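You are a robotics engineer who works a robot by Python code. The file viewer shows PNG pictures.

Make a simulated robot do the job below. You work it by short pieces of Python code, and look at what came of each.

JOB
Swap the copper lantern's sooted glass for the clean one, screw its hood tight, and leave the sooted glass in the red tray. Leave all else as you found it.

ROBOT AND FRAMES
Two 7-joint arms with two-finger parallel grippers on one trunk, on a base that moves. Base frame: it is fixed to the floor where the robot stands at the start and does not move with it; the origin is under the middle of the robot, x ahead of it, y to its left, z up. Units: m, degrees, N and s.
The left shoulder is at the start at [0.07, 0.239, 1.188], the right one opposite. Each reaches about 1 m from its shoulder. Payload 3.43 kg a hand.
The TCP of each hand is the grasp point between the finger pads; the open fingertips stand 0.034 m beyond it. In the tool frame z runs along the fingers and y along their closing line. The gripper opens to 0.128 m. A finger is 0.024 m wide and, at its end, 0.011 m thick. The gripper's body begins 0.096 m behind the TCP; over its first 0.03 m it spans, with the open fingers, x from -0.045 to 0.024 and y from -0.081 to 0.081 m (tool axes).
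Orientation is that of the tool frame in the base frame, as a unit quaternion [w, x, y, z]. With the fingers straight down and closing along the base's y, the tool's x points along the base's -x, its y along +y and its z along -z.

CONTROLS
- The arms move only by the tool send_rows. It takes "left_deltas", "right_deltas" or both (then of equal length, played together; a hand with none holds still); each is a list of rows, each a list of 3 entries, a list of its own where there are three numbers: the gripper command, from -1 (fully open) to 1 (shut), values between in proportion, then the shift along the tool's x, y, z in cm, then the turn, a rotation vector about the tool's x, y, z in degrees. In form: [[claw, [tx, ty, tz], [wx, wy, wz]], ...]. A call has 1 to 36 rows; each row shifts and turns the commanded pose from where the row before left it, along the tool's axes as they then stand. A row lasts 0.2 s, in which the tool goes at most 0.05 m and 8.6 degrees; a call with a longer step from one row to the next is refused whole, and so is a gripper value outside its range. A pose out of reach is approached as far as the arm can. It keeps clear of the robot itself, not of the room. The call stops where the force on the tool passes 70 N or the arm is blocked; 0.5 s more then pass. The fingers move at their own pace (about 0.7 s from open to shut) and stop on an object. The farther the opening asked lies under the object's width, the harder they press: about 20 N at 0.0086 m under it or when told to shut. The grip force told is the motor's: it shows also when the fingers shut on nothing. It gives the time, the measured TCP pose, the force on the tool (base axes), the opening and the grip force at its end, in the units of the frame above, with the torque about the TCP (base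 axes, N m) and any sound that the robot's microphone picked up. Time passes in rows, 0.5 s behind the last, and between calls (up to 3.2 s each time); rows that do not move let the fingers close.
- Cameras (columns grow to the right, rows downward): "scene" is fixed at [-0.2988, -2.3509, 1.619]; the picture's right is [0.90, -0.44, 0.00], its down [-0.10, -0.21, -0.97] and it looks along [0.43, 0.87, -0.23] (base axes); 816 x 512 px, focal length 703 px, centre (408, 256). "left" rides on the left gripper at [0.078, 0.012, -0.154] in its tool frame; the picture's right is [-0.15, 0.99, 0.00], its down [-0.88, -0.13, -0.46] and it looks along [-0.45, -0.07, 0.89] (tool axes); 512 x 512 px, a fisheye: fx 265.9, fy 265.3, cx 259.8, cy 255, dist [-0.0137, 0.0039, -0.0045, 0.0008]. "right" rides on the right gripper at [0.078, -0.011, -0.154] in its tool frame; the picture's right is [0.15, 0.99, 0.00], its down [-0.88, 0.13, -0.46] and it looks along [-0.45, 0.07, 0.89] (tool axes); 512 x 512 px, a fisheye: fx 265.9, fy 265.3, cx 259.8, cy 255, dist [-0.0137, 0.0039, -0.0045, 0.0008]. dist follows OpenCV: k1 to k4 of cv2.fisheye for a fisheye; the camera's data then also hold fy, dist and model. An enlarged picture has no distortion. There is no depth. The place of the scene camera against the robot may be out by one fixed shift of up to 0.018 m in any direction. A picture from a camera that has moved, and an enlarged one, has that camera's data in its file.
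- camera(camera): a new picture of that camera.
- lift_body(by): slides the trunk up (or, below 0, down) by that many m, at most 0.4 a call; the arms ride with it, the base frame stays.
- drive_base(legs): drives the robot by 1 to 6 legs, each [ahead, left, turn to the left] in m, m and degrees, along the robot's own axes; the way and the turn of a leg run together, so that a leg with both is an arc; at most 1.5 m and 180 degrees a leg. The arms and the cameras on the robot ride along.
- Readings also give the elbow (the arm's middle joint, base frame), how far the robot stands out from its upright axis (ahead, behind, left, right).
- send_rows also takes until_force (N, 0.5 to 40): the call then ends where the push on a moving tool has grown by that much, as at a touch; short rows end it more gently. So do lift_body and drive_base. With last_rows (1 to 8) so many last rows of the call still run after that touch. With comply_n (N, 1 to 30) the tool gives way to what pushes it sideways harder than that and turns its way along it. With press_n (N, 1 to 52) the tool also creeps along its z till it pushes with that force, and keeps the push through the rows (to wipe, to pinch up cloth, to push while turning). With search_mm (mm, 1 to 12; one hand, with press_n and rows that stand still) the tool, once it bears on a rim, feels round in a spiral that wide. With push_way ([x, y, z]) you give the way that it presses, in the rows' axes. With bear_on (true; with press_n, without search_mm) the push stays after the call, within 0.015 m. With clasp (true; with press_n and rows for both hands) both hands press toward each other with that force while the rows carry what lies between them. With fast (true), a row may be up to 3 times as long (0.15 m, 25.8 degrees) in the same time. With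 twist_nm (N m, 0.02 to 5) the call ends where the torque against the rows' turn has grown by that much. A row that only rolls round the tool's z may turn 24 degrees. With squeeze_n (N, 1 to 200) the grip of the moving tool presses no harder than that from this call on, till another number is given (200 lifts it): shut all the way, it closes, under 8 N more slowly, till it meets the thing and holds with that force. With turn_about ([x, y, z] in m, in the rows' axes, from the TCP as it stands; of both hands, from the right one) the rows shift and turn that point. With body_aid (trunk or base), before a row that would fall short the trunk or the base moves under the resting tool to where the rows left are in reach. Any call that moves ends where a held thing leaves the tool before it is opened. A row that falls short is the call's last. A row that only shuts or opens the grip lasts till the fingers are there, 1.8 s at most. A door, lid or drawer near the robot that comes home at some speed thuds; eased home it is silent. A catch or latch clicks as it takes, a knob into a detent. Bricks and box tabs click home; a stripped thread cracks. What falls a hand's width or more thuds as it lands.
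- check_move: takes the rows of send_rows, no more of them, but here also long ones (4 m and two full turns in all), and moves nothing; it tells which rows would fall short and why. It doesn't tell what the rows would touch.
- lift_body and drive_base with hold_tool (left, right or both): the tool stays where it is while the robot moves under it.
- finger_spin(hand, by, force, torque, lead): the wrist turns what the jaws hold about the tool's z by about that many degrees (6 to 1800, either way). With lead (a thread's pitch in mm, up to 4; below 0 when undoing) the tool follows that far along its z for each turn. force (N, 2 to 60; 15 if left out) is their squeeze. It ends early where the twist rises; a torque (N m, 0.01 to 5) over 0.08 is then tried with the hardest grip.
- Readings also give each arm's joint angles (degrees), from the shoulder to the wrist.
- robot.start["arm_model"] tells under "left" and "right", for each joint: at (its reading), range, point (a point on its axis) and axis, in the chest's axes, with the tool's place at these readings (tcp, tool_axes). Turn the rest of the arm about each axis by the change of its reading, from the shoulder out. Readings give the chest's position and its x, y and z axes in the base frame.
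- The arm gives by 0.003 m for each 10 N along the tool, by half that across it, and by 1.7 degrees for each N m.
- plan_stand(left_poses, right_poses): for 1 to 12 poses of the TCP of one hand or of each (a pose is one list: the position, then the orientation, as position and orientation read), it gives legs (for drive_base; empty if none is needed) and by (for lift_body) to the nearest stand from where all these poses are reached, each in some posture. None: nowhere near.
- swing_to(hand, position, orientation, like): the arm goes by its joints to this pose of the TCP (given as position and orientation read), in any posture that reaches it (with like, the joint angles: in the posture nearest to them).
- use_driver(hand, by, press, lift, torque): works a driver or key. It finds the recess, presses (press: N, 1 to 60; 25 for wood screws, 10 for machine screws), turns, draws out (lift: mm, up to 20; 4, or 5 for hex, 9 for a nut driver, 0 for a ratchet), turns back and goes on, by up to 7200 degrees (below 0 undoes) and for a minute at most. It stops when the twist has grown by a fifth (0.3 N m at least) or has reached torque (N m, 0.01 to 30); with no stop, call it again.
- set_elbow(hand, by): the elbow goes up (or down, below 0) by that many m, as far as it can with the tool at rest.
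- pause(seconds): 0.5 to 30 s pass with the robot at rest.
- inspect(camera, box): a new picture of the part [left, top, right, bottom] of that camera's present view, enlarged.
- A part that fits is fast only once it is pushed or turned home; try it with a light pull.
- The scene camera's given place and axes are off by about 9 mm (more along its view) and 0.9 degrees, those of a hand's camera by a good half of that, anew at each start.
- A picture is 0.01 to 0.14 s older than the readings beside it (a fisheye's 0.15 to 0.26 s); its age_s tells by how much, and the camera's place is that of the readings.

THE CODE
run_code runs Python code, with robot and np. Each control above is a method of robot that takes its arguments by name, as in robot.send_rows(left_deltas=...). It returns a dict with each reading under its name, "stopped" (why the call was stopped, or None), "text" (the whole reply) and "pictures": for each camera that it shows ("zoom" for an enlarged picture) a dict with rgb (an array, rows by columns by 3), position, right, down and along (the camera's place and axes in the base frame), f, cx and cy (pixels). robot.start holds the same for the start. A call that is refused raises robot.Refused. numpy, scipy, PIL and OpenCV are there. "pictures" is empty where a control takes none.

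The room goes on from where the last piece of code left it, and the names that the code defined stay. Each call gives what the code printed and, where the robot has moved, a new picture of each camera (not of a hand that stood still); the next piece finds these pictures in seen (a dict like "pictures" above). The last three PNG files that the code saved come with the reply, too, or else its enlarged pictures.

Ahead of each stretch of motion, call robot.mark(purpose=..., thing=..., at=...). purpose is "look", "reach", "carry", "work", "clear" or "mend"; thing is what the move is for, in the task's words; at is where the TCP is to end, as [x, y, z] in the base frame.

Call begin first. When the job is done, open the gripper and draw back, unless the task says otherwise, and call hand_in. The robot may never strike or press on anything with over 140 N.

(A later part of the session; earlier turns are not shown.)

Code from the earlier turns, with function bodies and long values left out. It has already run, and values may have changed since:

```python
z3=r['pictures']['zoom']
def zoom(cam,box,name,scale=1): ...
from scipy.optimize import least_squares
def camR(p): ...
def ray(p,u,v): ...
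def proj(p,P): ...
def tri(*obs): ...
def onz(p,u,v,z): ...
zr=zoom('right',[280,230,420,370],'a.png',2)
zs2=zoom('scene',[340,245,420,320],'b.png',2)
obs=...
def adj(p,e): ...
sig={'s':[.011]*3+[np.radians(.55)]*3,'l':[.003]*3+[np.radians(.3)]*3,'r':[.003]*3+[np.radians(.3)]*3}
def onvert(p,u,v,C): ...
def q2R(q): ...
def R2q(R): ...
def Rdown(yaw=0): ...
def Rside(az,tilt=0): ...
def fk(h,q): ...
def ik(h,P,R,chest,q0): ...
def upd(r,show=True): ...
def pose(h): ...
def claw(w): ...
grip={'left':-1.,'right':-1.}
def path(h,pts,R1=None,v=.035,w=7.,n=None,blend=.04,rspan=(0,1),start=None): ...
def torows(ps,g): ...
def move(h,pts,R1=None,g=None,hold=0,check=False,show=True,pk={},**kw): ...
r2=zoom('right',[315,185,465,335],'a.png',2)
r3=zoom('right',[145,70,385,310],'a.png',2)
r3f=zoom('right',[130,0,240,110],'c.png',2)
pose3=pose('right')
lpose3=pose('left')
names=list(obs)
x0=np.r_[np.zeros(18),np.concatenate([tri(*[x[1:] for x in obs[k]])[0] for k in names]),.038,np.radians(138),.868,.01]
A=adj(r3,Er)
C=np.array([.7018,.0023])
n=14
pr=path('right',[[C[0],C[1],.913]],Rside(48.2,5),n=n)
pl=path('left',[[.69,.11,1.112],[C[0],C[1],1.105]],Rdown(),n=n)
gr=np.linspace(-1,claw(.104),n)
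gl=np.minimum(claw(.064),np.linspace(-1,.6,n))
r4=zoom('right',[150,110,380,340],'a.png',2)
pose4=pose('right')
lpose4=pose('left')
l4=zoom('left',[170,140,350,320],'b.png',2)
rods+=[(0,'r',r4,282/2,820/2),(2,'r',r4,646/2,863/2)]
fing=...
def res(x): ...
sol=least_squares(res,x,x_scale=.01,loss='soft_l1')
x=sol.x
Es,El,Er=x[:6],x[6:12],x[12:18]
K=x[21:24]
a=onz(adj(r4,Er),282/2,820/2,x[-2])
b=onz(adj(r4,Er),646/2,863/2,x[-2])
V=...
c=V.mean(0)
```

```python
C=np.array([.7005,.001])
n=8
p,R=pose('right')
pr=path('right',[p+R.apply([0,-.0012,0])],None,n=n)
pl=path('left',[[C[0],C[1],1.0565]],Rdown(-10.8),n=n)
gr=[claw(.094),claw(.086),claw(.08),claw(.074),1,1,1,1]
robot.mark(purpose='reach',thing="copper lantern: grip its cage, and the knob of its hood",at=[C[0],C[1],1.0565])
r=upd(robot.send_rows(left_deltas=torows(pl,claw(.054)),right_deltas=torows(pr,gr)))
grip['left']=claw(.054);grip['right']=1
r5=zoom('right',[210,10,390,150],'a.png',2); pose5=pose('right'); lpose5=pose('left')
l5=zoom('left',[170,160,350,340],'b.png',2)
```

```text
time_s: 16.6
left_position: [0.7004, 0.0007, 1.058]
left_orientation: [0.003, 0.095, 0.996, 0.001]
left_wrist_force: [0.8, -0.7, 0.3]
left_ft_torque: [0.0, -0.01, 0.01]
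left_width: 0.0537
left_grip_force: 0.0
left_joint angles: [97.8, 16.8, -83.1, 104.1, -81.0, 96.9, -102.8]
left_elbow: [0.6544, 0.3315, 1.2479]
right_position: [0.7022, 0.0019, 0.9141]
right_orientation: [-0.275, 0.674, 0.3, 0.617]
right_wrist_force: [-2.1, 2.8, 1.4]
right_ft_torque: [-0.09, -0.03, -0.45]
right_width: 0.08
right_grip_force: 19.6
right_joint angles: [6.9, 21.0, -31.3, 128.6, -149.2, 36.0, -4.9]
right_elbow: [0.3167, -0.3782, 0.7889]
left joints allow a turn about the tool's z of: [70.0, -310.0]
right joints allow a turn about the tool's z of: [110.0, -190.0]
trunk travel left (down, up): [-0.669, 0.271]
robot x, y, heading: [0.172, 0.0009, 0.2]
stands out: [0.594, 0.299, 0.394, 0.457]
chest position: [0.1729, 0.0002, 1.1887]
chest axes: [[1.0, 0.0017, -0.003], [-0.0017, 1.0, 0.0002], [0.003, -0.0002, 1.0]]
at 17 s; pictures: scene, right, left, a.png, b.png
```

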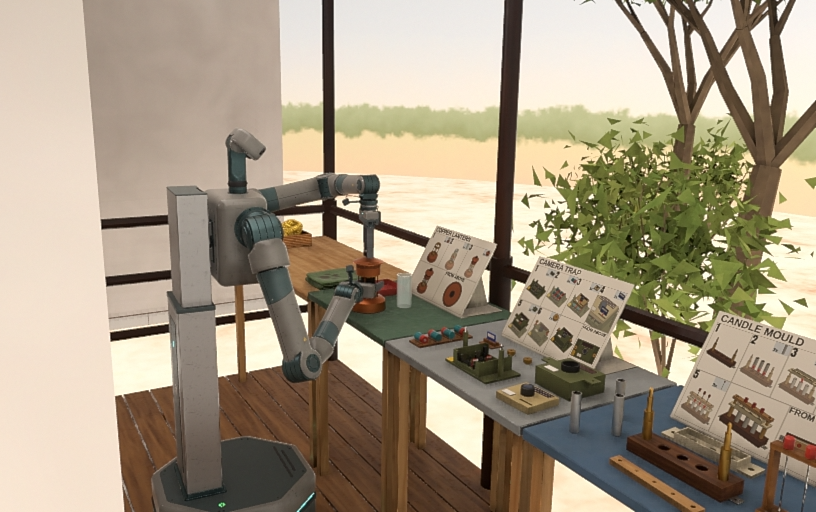

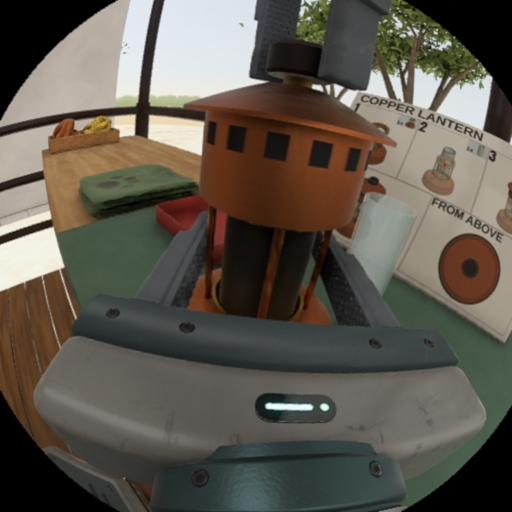

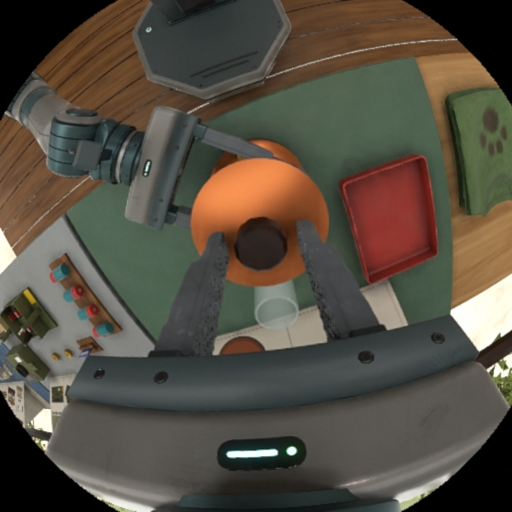

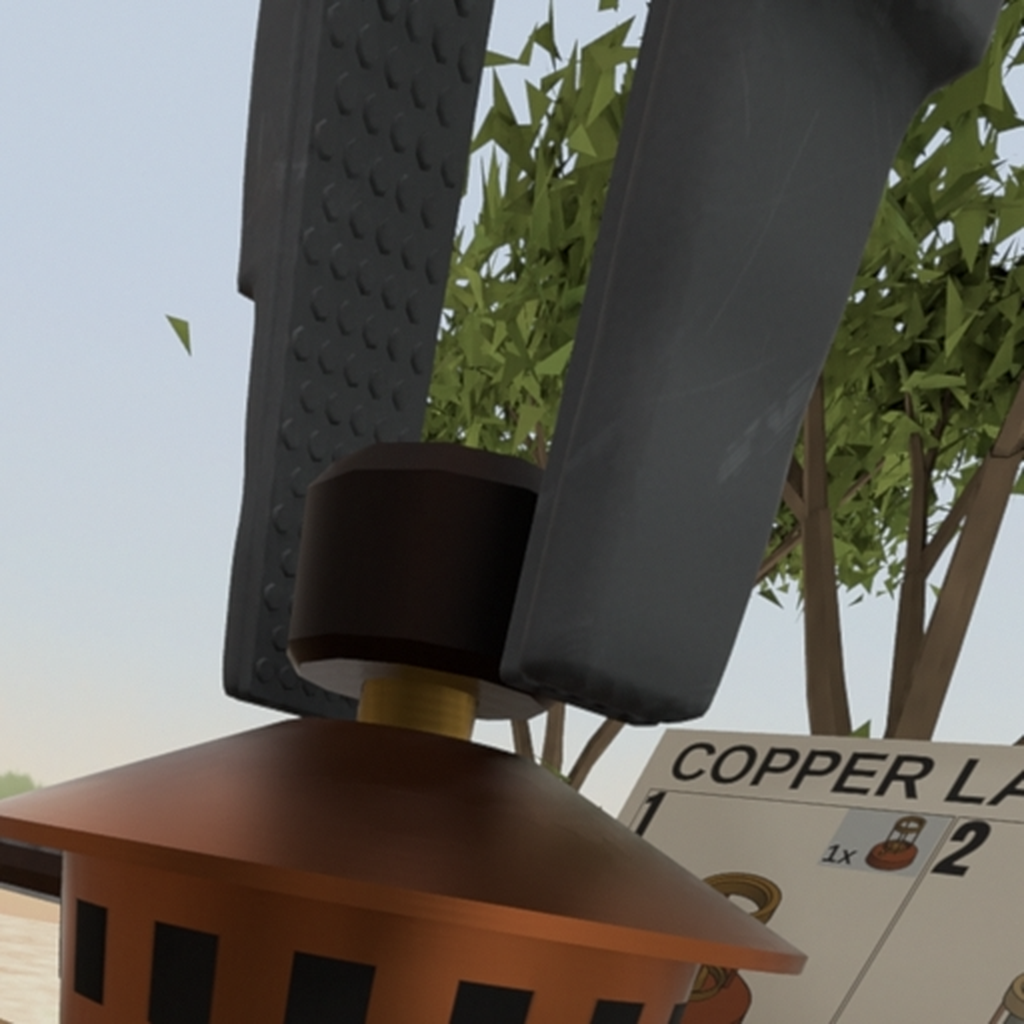

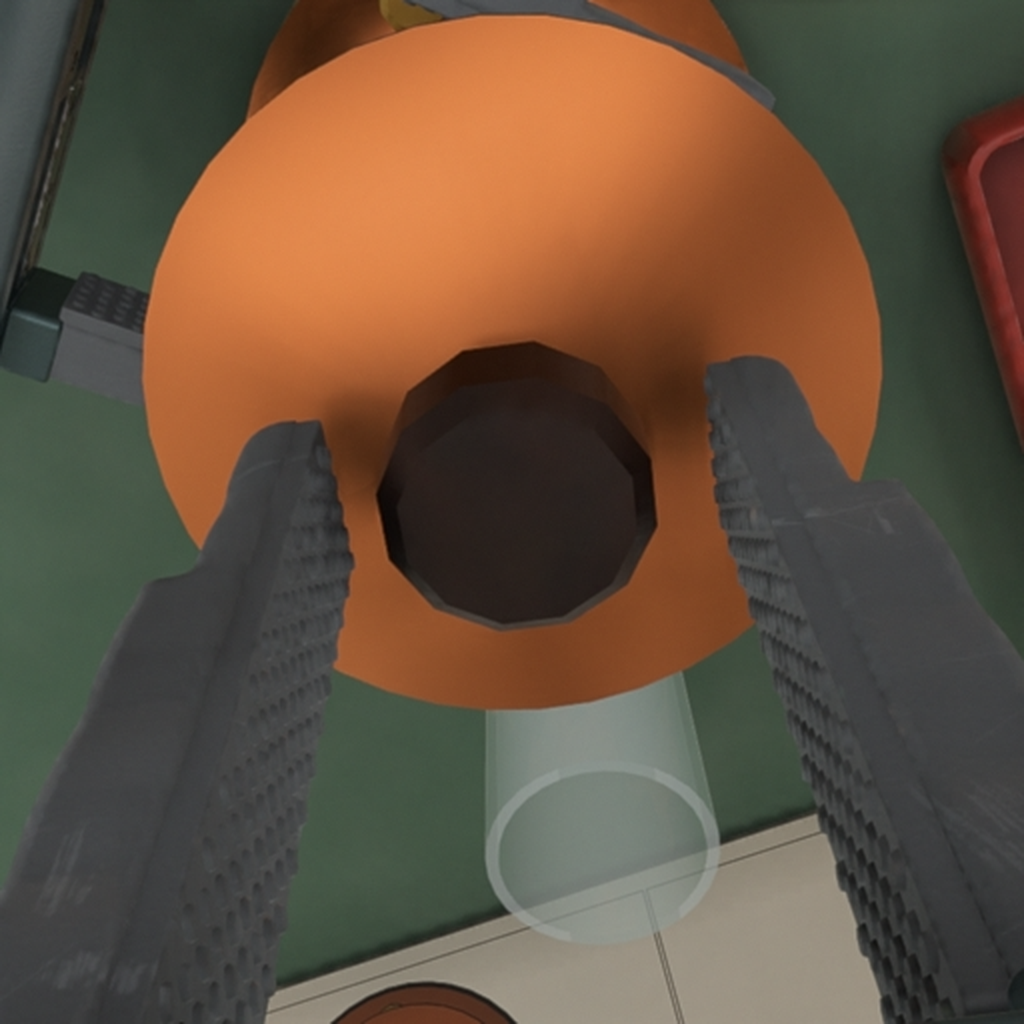

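```python
def intool(ps,P): return ps[1].inv().apply(np.array(P)-ps[0])
A=adj(l5,El)
V=np.array([onz(A,u/2,v/2,1.0407) for u,v in [(377,497),(391,563),(437,611),(503,631),(573,621),(628,584),(657,526),(652,460),(609,405),(542,378),(468,389),(406,433)]])
print(V.mean(0),intool(lpose5,V.mean(0)))
w=.0108
for t,uv in (([w,-.0269,.034],(320,421)),([-w,-.0269,.034],(353,556)),([w,.0269,.034],(706,366)),([-w,.0269,.034],(717,505))):
    print(proj(A,lpose5[0]+lpose5[1].apply(t))*2,uv)
A=adj(r5,Er)
for t,uv in (([w,-.0269,.034],(501,668)),([w,.0269,.034],(247,699))):
    print(proj(A,lpose5[0]+lpose5[1].apply(t))*2,uv)
print('axis',proj(A,lpose5[0]+lpose5[1].apply([0,0,.034]))*2,'neck',(419,690))
```

```text
[0.6987 0.0006 1.0407] [ 0.0018 -0.0005  0.0173]
[[322.0034 425.5203]] (320, 421)
[[352.0731 561.4781]] (353, 556)
[[708.4414 373.3849]] (706, 366)
[[720.1138 514.2344]] (717, 505)
[[512.8634 641.8438]] (501, 668)
[[259.5165 669.5963]] (247, 699)
axis [[429.7902 678.6781]] neck (419, 690)
at 17 s; pictures: none, as the robot has not moved
```

```python
ref_closed=zoom('right',[150,110,380,340],'ref.png',1)
robot.mark(purpose='work',thing="unscrew the lantern's hood",at=[C[0],C[1],1.064])
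r=upd(robot.finger_spin(hand='left',by=-900,force=20,torque=1.5,lead=-3))
r6=zoom('right',[150,40,410,300],'a.png',2)
l6=zoom('left',[150,140,370,360],'b.png',2)
```

```text
time_s: 46.0
left_position: [0.7002, -0.0003, 1.068]
left_orientation: [-0.001, 0.65, 0.76, -0.004]
left_wrist_force: [-0.3, 0.3, -2.1]
left_ft_torque: [0.03, -0.01, 0.01]
left_width: 0.0368
left_grip_force: 19.6
left_joint angles: [128.1, 10.5, -121.2, 103.5, -54.4, 63.5, 172.4]
left_elbow: [0.5825, 0.2914, 1.4373]
right_position: [0.7027, 0.0017, 0.9136]
right_orientation: [-0.275, 0.674, 0.3, 0.617]
right_wrist_force: [0.3, 1.2, 0.5]
right_ft_torque: [-0.17, -0.08, -0.57]
right_width: 0.08
right_grip_force: 19.6
right_joint angles: [6.9, 20.9, -31.3, 128.7, -149.3, 36.3, -4.9]
right_elbow: [0.3153, -0.376, 0.7869]
trunk travel left (down, up): [-0.669, 0.271]
robot x, y, heading: [0.172, 0.0009, 0.2]
stands out: [0.599, 0.299, 0.361, 0.456]
chest position: [0.1735, -0.0001, 1.1871]
chest axes: [[1.0, 0.0017, -0.0033], [-0.0017, 1.0, 0.0004], [0.0033, -0.0004, 1.0]]
fingers rolled: -830.0
strokes: 5
stopped: it has come off its thread and is still held
at 46 s; pictures: scene, left, ref.png, a.png, b.png
```

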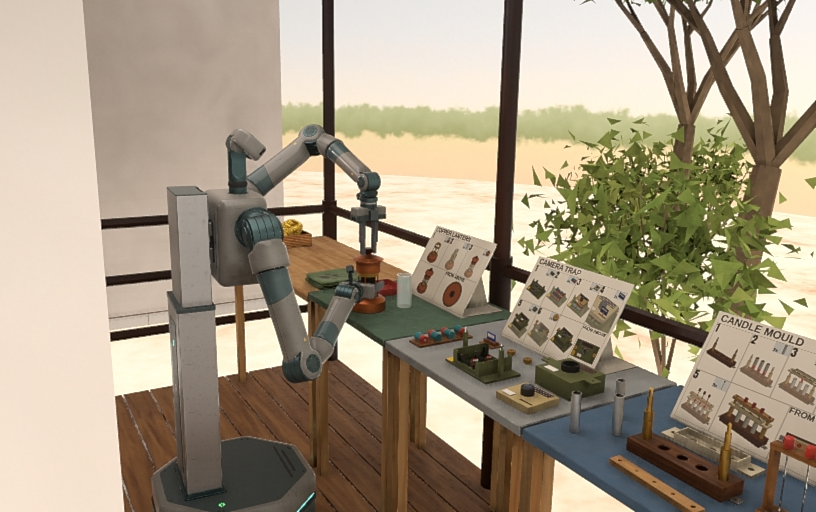

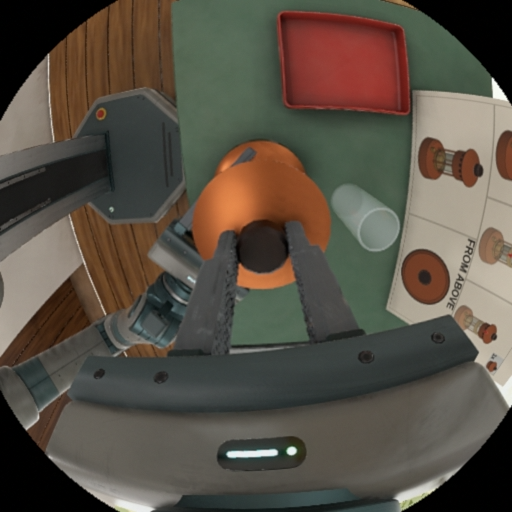

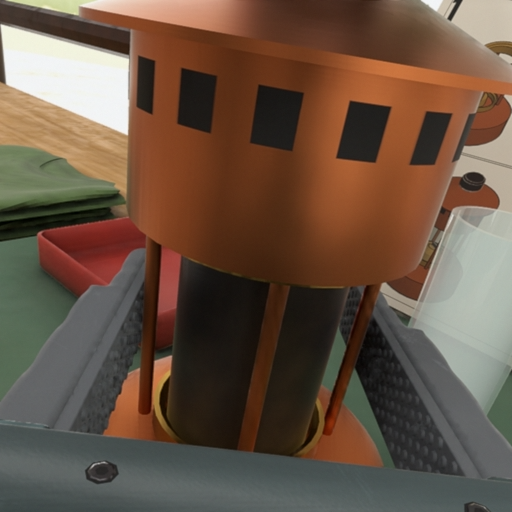

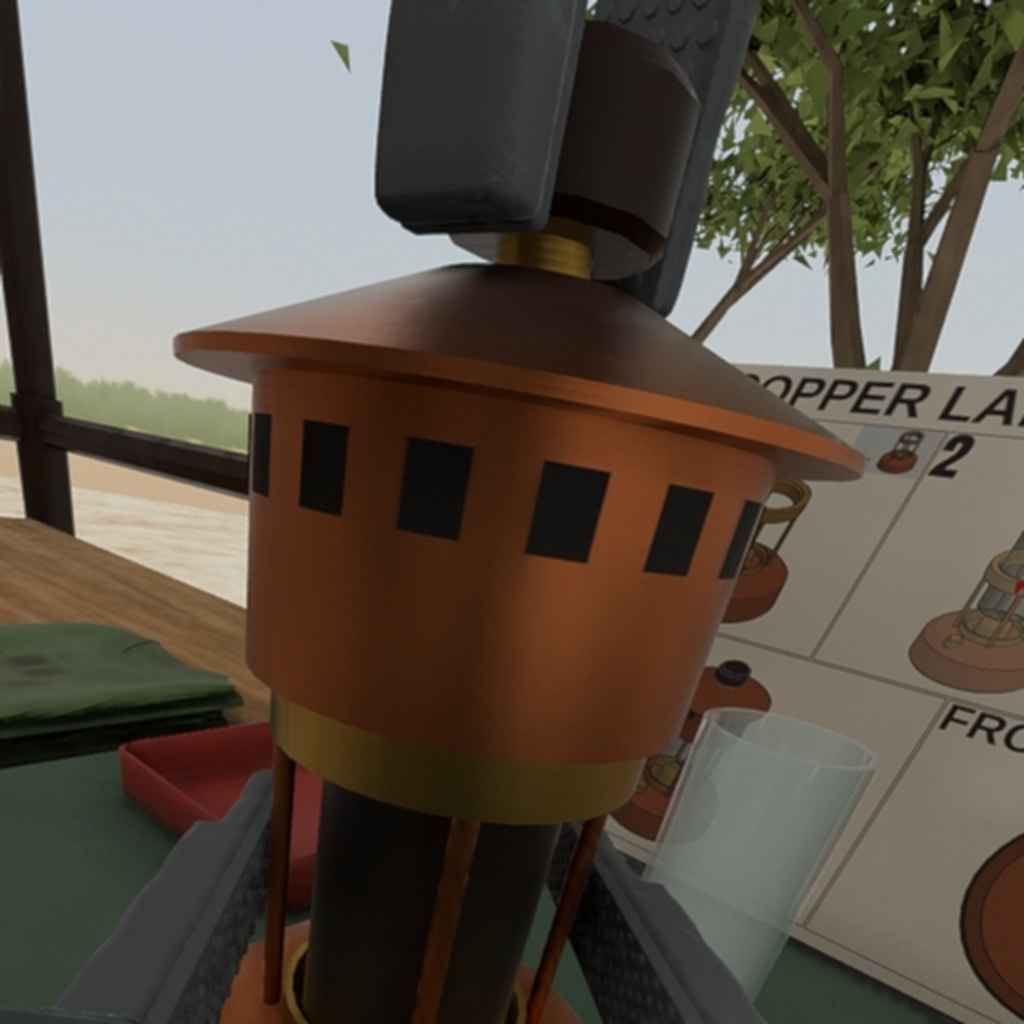

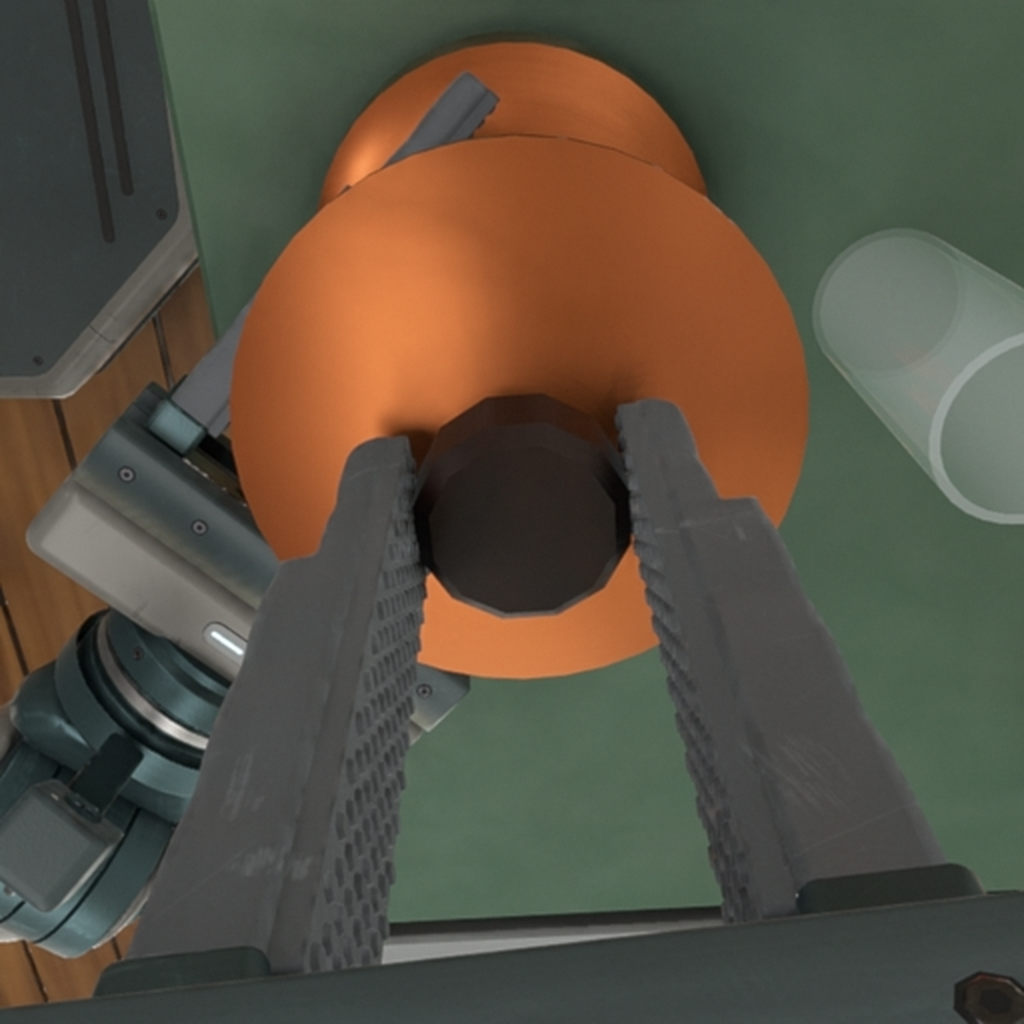

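```python
off_pose=pose('left'); off_pic=r6
l6b=zoom('left',[270,0,420,130],'t.png',1); l6g=zoom('left',[320,170,410,260],'t2.png',1)
YAW=134
H=np.array([.657,.178])
p,R=pose('left')
pts=[[p[0],p[1],1.15],[.665,.15,1.125],[H[0],H[1],1.03],[H[0],H[1],.936]]
pk=dict(n=28,blend=.035,rspan=(.11,.95))
rows=torows(path('left',pts,Rdown(YAW),**pk),1); print(np.array([r_[2] for r_ in rows])[:,2].round(1))
move('left',pts,Rdown(YAW),g=1,pk=pk,check=True)
```

```text
[0.  0.  0.  0.  0.  4.1 7.9 7.9 7.9 7.9 7.9 7.9 7.9 7.9 7.9 7.9 7.9 7.9 7.9 7.9 7.9 7.9 7.1 5.8 1.6 0.  0.  0. ]
28 every row is in reach
at 46 s; pictures: scene, t.png, t2.png
```

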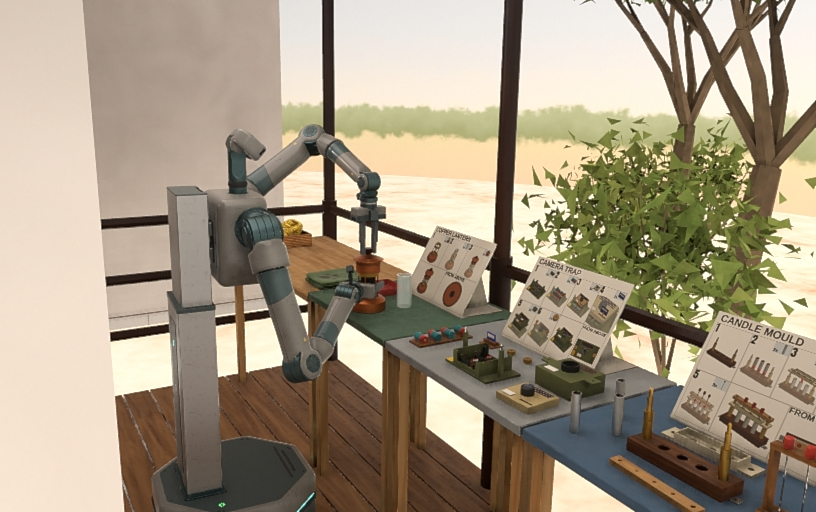

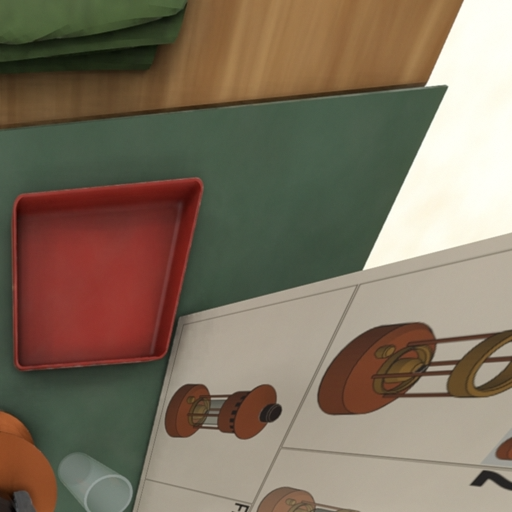

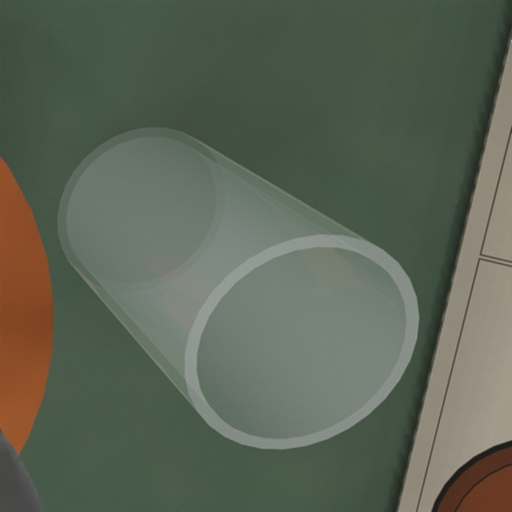

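```python
robot.mark(purpose='carry',thing="lantern's hood, to the table while the glass is swapped",at=[H[0],H[1],.924])
r=move('left',pts,Rdown(YAW),g=1,pk=pk,show=False)
print(r['stopped'],r['left_position'],r['left_wrist_force'],r['left_width'])
if r['stopped'] is None:
    r=upd(robot.send_rows(left_deltas=[[1,[0,0,.25],[0,0,0]]]*8,until_force=3.5))
r7=zoom('right',[170,100,390,330],'a.png',2)
s7=zoom('scene',[320,235,420,325],'b.png',1.5)
```

```text
None [0.6569, 0.1798, 0.9356] [0.4, 0.1, -2.1] 0.0368
time_s: 54.2
left_position: [0.6569, 0.1789, 0.9195]
left_orientation: [-0.002, 0.92, -0.391, 0.001]
left_wrist_force: [-0.2, -0.1, -0.4]
left_ft_torque: [0.09, -0.04, -0.05]
left_width: 0.0368
left_grip_force: 19.5
left_joint angles: [103.2, 40.0, -112.2, 125.0, -89.6, 73.3, 36.9]
left_elbow: [0.5792, 0.4935, 1.256]
right_position: [0.7026, 0.002, 0.9136]
right_orientation: [-0.275, 0.674, 0.301, 0.617]
right_wrist_force: [-0.3, -2.3, 0.4]
right_ft_torque: [0.03, -0.03, 0.59]
right_width: 0.08
right_grip_force: 20.3
right_joint angles: [6.9, 21.0, -31.3, 128.5, -149.1, 36.0, -5.0]
right_elbow: [0.3163, -0.3758, 0.7888]
left joints allow a turn about the tool's z of: [200.0, -130.0]
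trunk travel left (down, up): [-0.669, 0.271]
robot x, y, heading: [0.172, 0.0009, 0.2]
stands out: [0.595, 0.299, 0.572, 0.456]
chest position: [0.1725, 0.0011, 1.1887]
chest axes: [[1.0, 0.0017, -0.0032], [-0.0017, 1.0, -0.0003], [0.0032, 0.0003, 1.0]]
stopped in row 8 (left hand): the force on the tool changed by as much as was asked; the commanded pose now lies on the row's line, as far along as the tool got
at 54 s; pictures: scene, left, a.png, b.png
```

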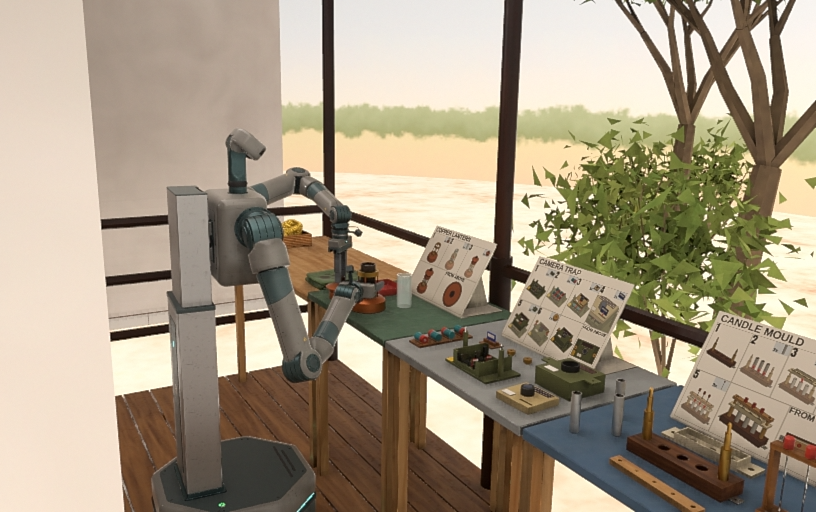

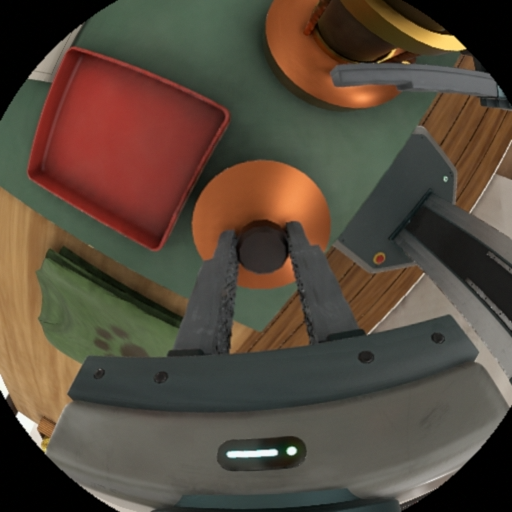

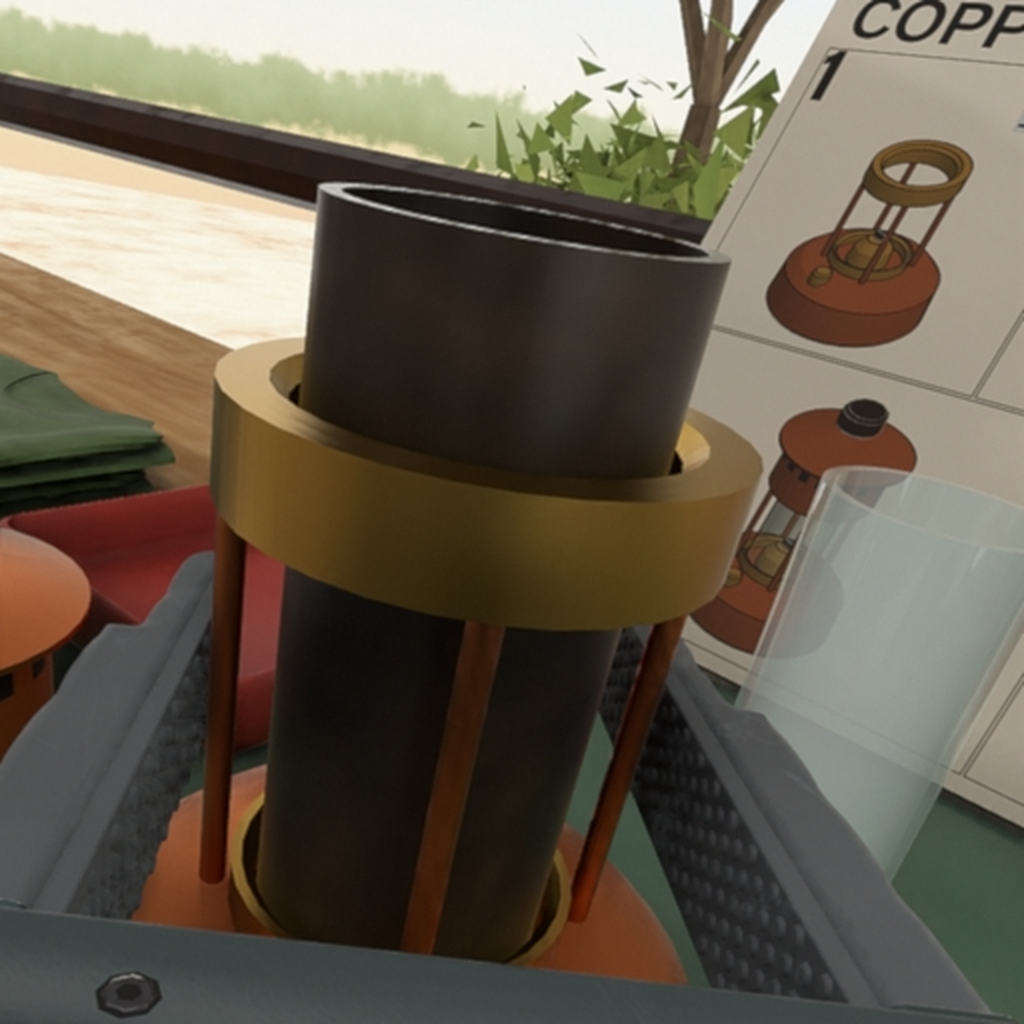

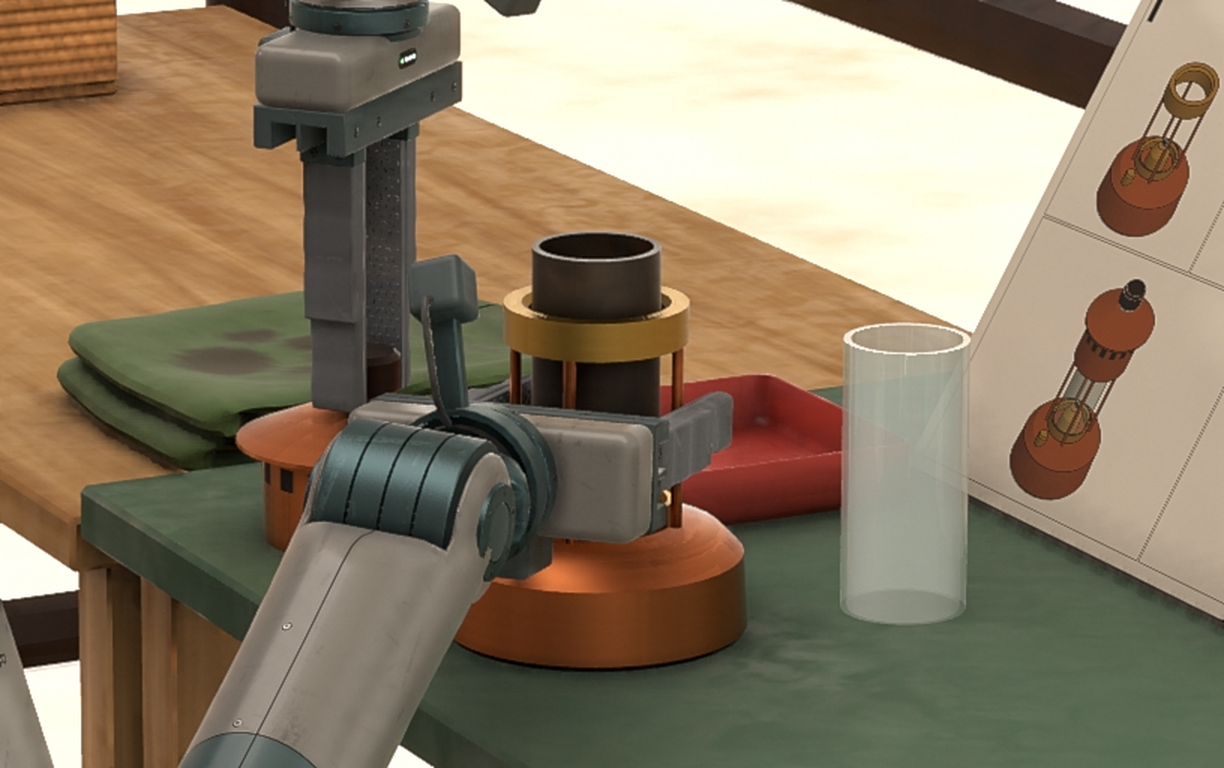

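```python
hood_pose=pose('left'); hood_pic=zoom('left',[150,140,370,360],'t.png',1)
A=adj(r7,Er)
for n_,(u,v) in dict(glL=(319,186),glR=(729,257),ringL=(215,378),ringR=(762,470),chamL=(271,380),chamR=(709,456),ringBotL=(213,505)).items():
    print(n_,np.round(onvert(A,u/2,v/2,C),4))
robot.mark(purpose='reach',thing="sooted glass",at=[.7002,.0005,1.009])
p,R=pose('left')
ps=path('left',[[p[0],p[1],1.0],[.675,.11,1.062],[.7002,.0005,1.062],[.7002,.0005,1.009]],Rdown(YAW),n=16,blend=.03)
rows=[[claw(.05),[0,0,0],[0,0,0]]]*2+torows(ps,np.minimum(claw(.05),np.maximum(claw(.076),np.linspace(claw(.05),-1,16))))
r=upd(robot.send_rows(left_deltas=rows)); grip['left']=claw(.076)
r8=zoom('right',[170,100,390,330],'a.png',2); lpose8=pose('left')
l8=zoom('left',[170,160,350,340],'b.png',2)
```

```text
glL [-0.0294  0.9911]
glR [0.028  0.9914]
ringL [-0.0429  0.9627]
ringR [0.0419 0.964 ]
chamL [-0.0341  0.9639]
chamR [0.0336 0.9646]
ringBotL [-0.0423  0.9423]
time_s: 58.5
left_position: [0.7016, -0.0004, 1.0122]
left_orientation: [0.0, 0.92, -0.391, -0.001]
left_wrist_force: [1.0, 0.2, 1.1]
left_ft_torque: [0.0, -0.01, 0.01]
left_width: 0.0758
left_grip_force: 0.0
left_joint angles: [108.6, 15.7, -104.0, 105.5, -74.8, 77.2, 39.7]
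left_elbow: [0.6397, 0.3274, 1.3177]
right_position: [0.7025, 0.002, 0.9136]
right_orientation: [-0.275, 0.674, 0.3, 0.617]
right_wrist_force: [-0.5, 1.2, 0.1]
right_ft_torque: [-0.09, -0.06, -0.14]
right_width: 0.08
right_grip_force: 20.2
right_joint angles: [6.8, 20.9, -31.3, 128.6, -149.3, 36.0, -5.0]
right_elbow: [0.3152, -0.3753, 0.7908]
left joints allow a turn about the tool's z of: [210.0, -160.0]
trunk travel left (down, up): [-0.669, 0.271]
robot x, y, heading: [0.172, 0.0009, 0.2]
stands out: [0.597, 0.299, 0.391, 0.456]
chest position: [0.1735, -0.0006, 1.1887]
chest axes: [[1.0, 0.0017, -0.0033], [-0.0017, 1.0, 0.0002], [0.0033, -0.0002, 1.0]]
at 58 s; pictures: scene, left, t.png, a.png, b.png
```

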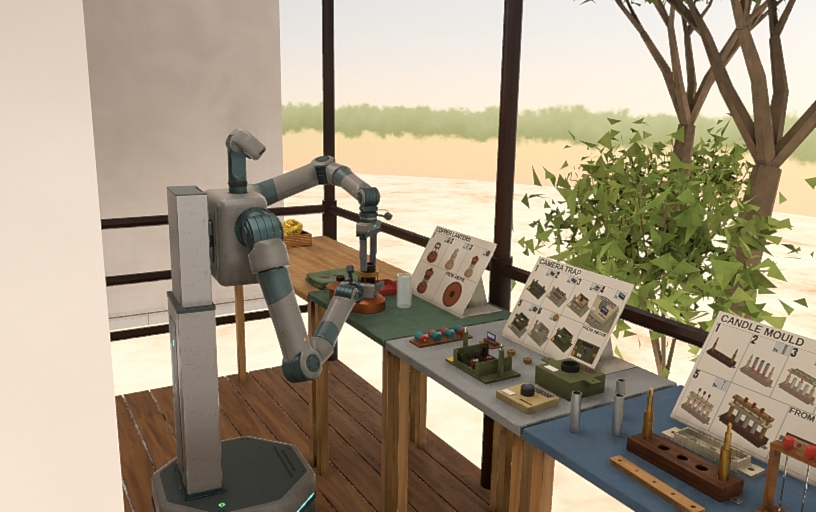

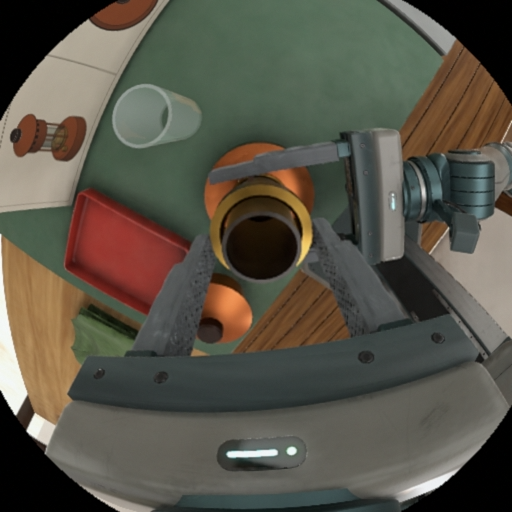

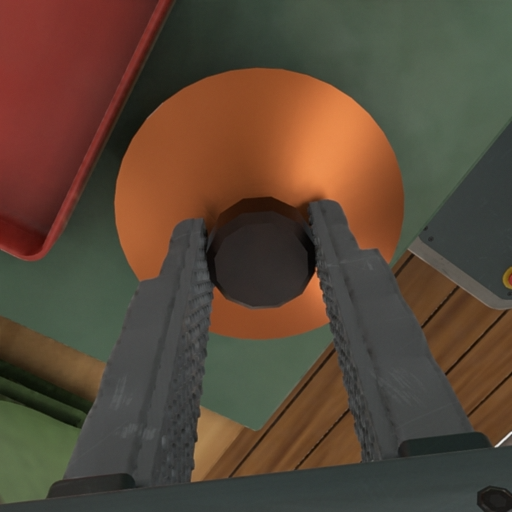

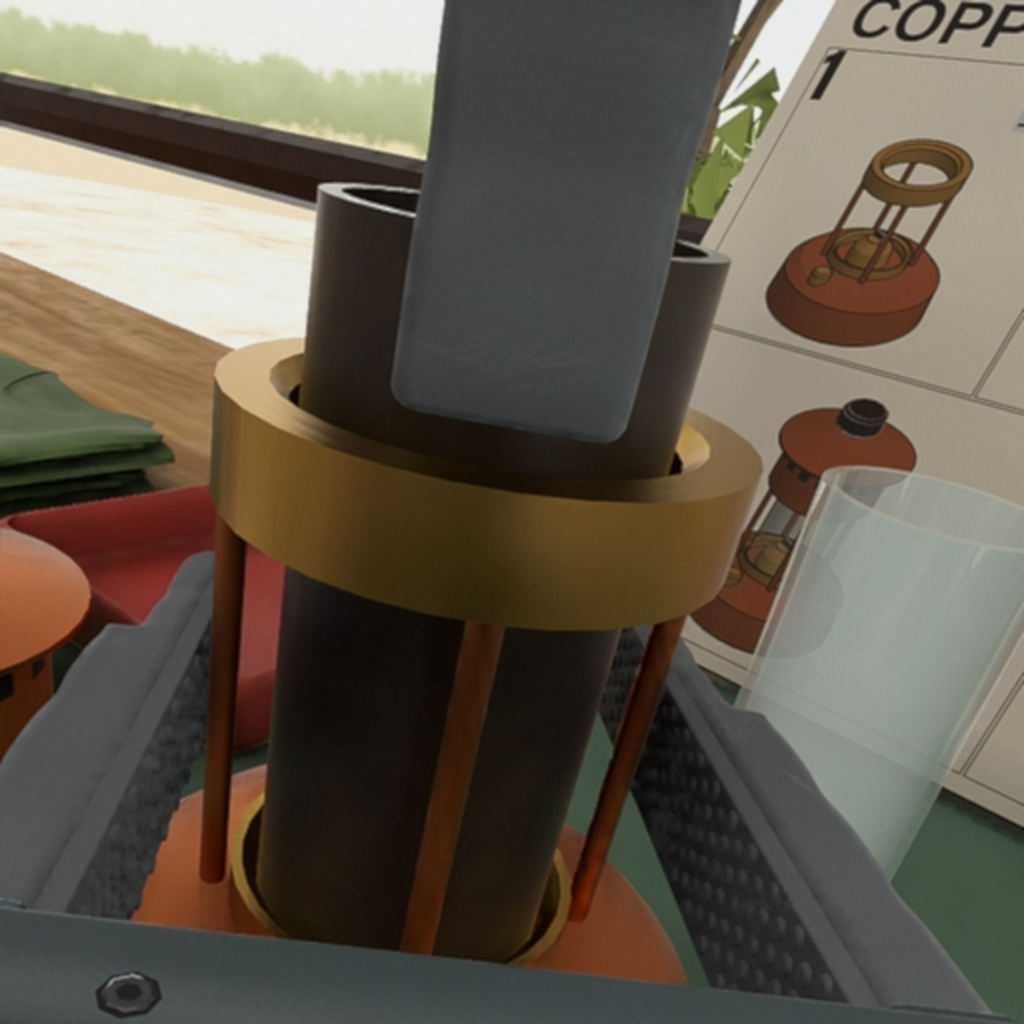

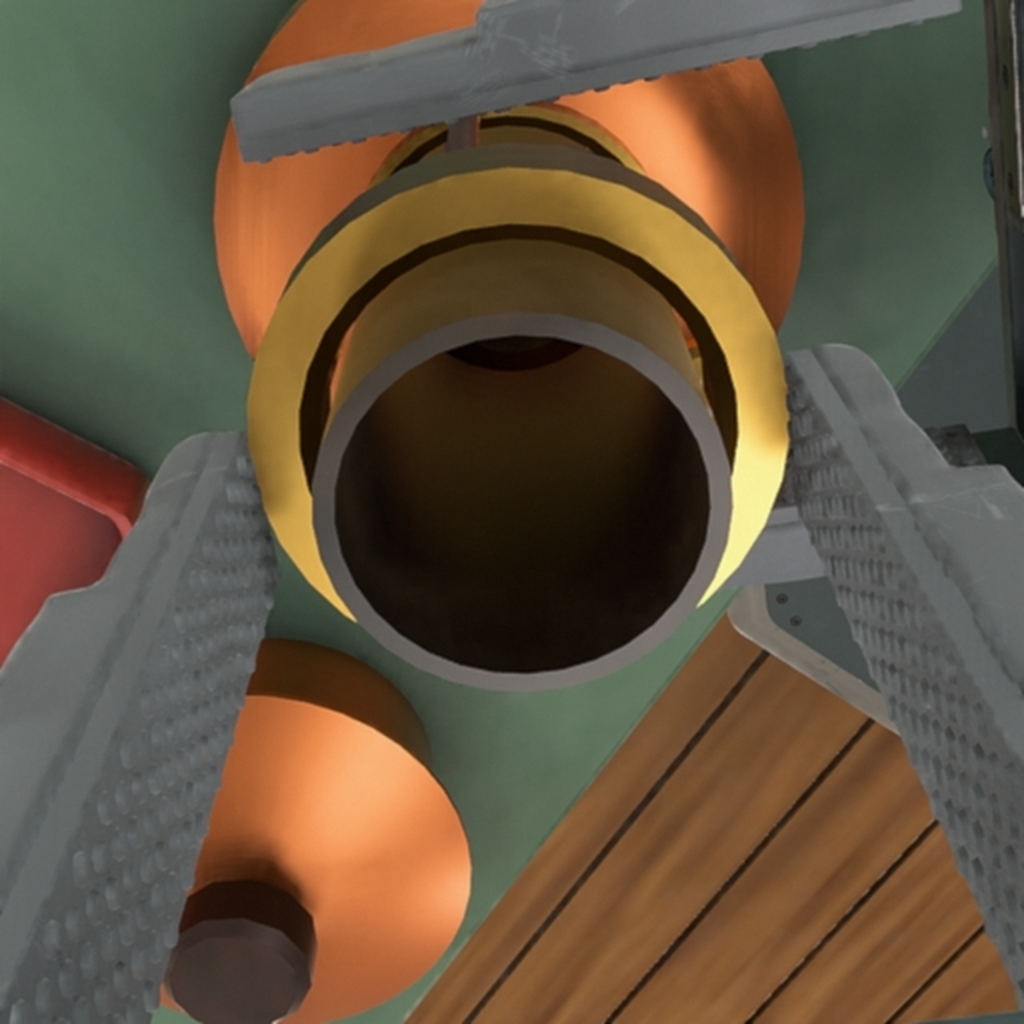

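```python
def fitcirc(p,uv,r=None,z=None,s=2):
    uv=np.array(uv,float)/s
    def f(x):
        zz=z if z is not None else x[2]; rr=r if r is not None else x[2]
        P=np.array([onz(p,u,v,zz) for u,v in uv]); return np.hypot(P[:,0]-x[0],P[:,1]-x[1])-rr
    z0=z if z is not None else .97
    c=np.mean([onz(p,u,v,z0) for u,v in uv],0)
    s_=least_squares(f,[c[0],c[1],.03 if r is None else z0]); return s_.x,np.abs(s_.fun).max()
A=adj(l8,El)
g,e=fitcirc(A,[(313,505),(732,500),(520,312),(525,690),(372,368),(670,366),(376,641),(668,641)],r=.028);print('glass top',g,e,intool(lpose8,g))
ring,e=fitcirc(A,[(247,420),(790,420),(520,167),(330,241),(710,240),(320,592),(735,573)],z=.967);print('ring',ring,e)
print(fitcirc(A,[(299,425),(737,420),(520,224),(365,281),(673,281)],z=.967))
print(np.array(r8['position']), adj(r8,Er)['position'])
A=adj(r8,Er)
for t in ([w,.049,.034],[-w,.049,.034],[w,.038,.034],[-w,.038,.034]): print(proj(A,lpose8[0]+lpose8[1].apply(t))*2)
l8g=zoom('left',[105,65,205,165],'a.png',2)
print('clean',fitcirc(adj(l6g,El),[(184,365),(419,320),(335,234),(275,449),(225,274),(381,404),(398,263),(205,421)],r=.028,s=1))
print('clean',fitcirc(adj(l5,El),[(485,855),(719,848),(603,760),(603,944)],r=.028))
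print('clean',fitcirc(adj(l4,El),[(384,870),(588,870),(486,788),(486,953)],r=.028))
```

```text
glass top [ 0.7014 -0.0007  0.9904] 0.00030544980446175693 [0.0001 0.0003 0.0218]
ring [ 0.7019 -0.001   0.0401] 0.00015234576422668011
(array([ 0.7022, -0.0011,  0.0323]), np.float64(0.00010672120004937696))
[ 0.5946 -0.0981  1.0048] [ 0.5877 -0.099   1.0005]
[[635.0276 420.9838]]
[[426.0235 384.3128]]
[[622.894  396.2797]]
[[432.139 362.764]]
clean (array([ 0.8364, -0.0223,  0.9421]), np.float64(0.0003245607728864022))
clean (array([ 0.8374, -0.0251,  0.9429]), np.float64(3.9363386035825426e-05))
clean (array([ 0.8391, -0.0243,  0.9442]), np.float64(0.00019876270125218642))
at 58 s; pictures: a.png
```

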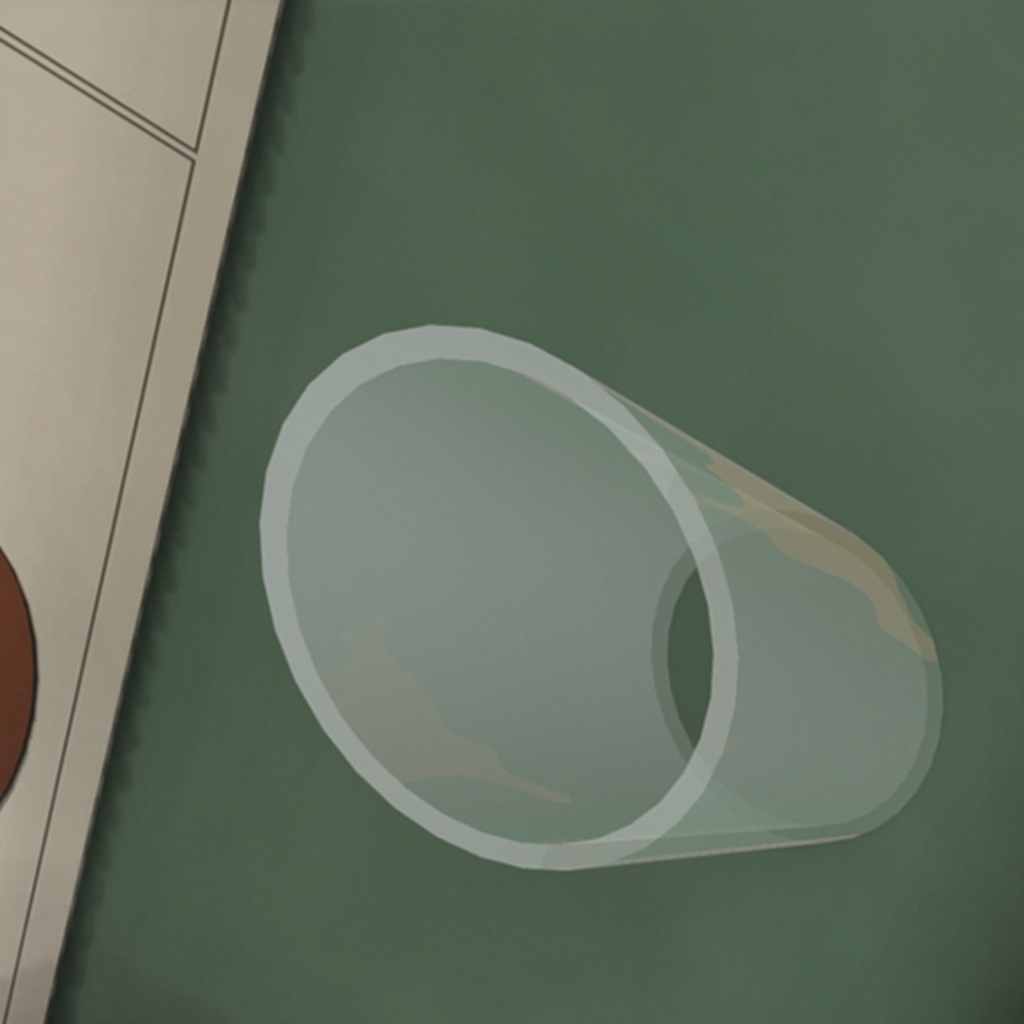

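```python
print('clean',fitcirc(adj(l8g,El),[(260,525),(738,660),(440,324),(560,870),(312,386),(683,815),(645,436),(353,768)],r=.028))
robot.mark(purpose='reach',thing="sooted glass",at=[.7016,-.0004,1.005])
rows=[[claw(.07),[0,0,.3],[0,0,0]],[claw(.065),[0,0,.3],[0,0,0]],[claw(.061),[0,0,.1],[0,0,0]],[1,[0,0,0],[0,0,0]],[1,[0,0,0],[0,0,0]]]
r=upd(robot.send_rows(left_deltas=rows,squeeze_n=12)); grip['left']=1
r9=zoom('right',[170,100,390,330],'a.png',2); lpose9=pose('left')
l9=zoom('left',[170,160,350,340],'b.png',2)
```

```text
clean (array([ 0.8405, -0.0237,  0.9423]), np.float64(0.0003271009132964457))
time_s: 60.1
left_position: [0.7009, -0.0001, 1.0038]
left_orientation: [0.001, 0.92, -0.391, -0.003]
left_wrist_force: [0.1, -0.1, 2.6]
left_mean force: [-0.3, -0.51, 2.11]
left_ft_torque: [0.04, -0.03, 0.05]
left_width: 0.0566
left_grip_force: 12.0
left_joint angles: [108.1, 15.7, -104.4, 105.5, -75.3, 76.9, 39.7]
left_elbow: [0.6418, 0.3259, 1.3129]
right_position: [0.7024, 0.0019, 0.9136]
right_orientation: [-0.275, 0.674, 0.3, 0.617]
right_wrist_force: [-0.6, -0.2, 0.8]
right_mean force: [-0.93, 1.21, 1.0]
right_ft_torque: [0.0, 0.06, 0.52]
right_width: 0.08
right_grip_force: 19.8
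right_joint angles: [6.8, 20.9, -31.3, 128.5, -149.3, 36.0, -5.0]
right_elbow: [0.3152, -0.3753, 0.7908]
left joints allow a turn about the tool's z of: [210.0, -160.0]
trunk travel left (down, up): [-0.669, 0.271]
robot x, y, heading: [0.172, 0.0009, 0.2]
stands out: [0.598, 0.299, 0.391, 0.456]
chest position: [0.1733, -0.0007, 1.1887]
chest axes: [[1.0, 0.0017, -0.003], [-0.0017, 1.0, 0.0003], [0.003, -0.0003, 1.0]]
at 60 s; pictures: scene, left, a.png, b.png
```

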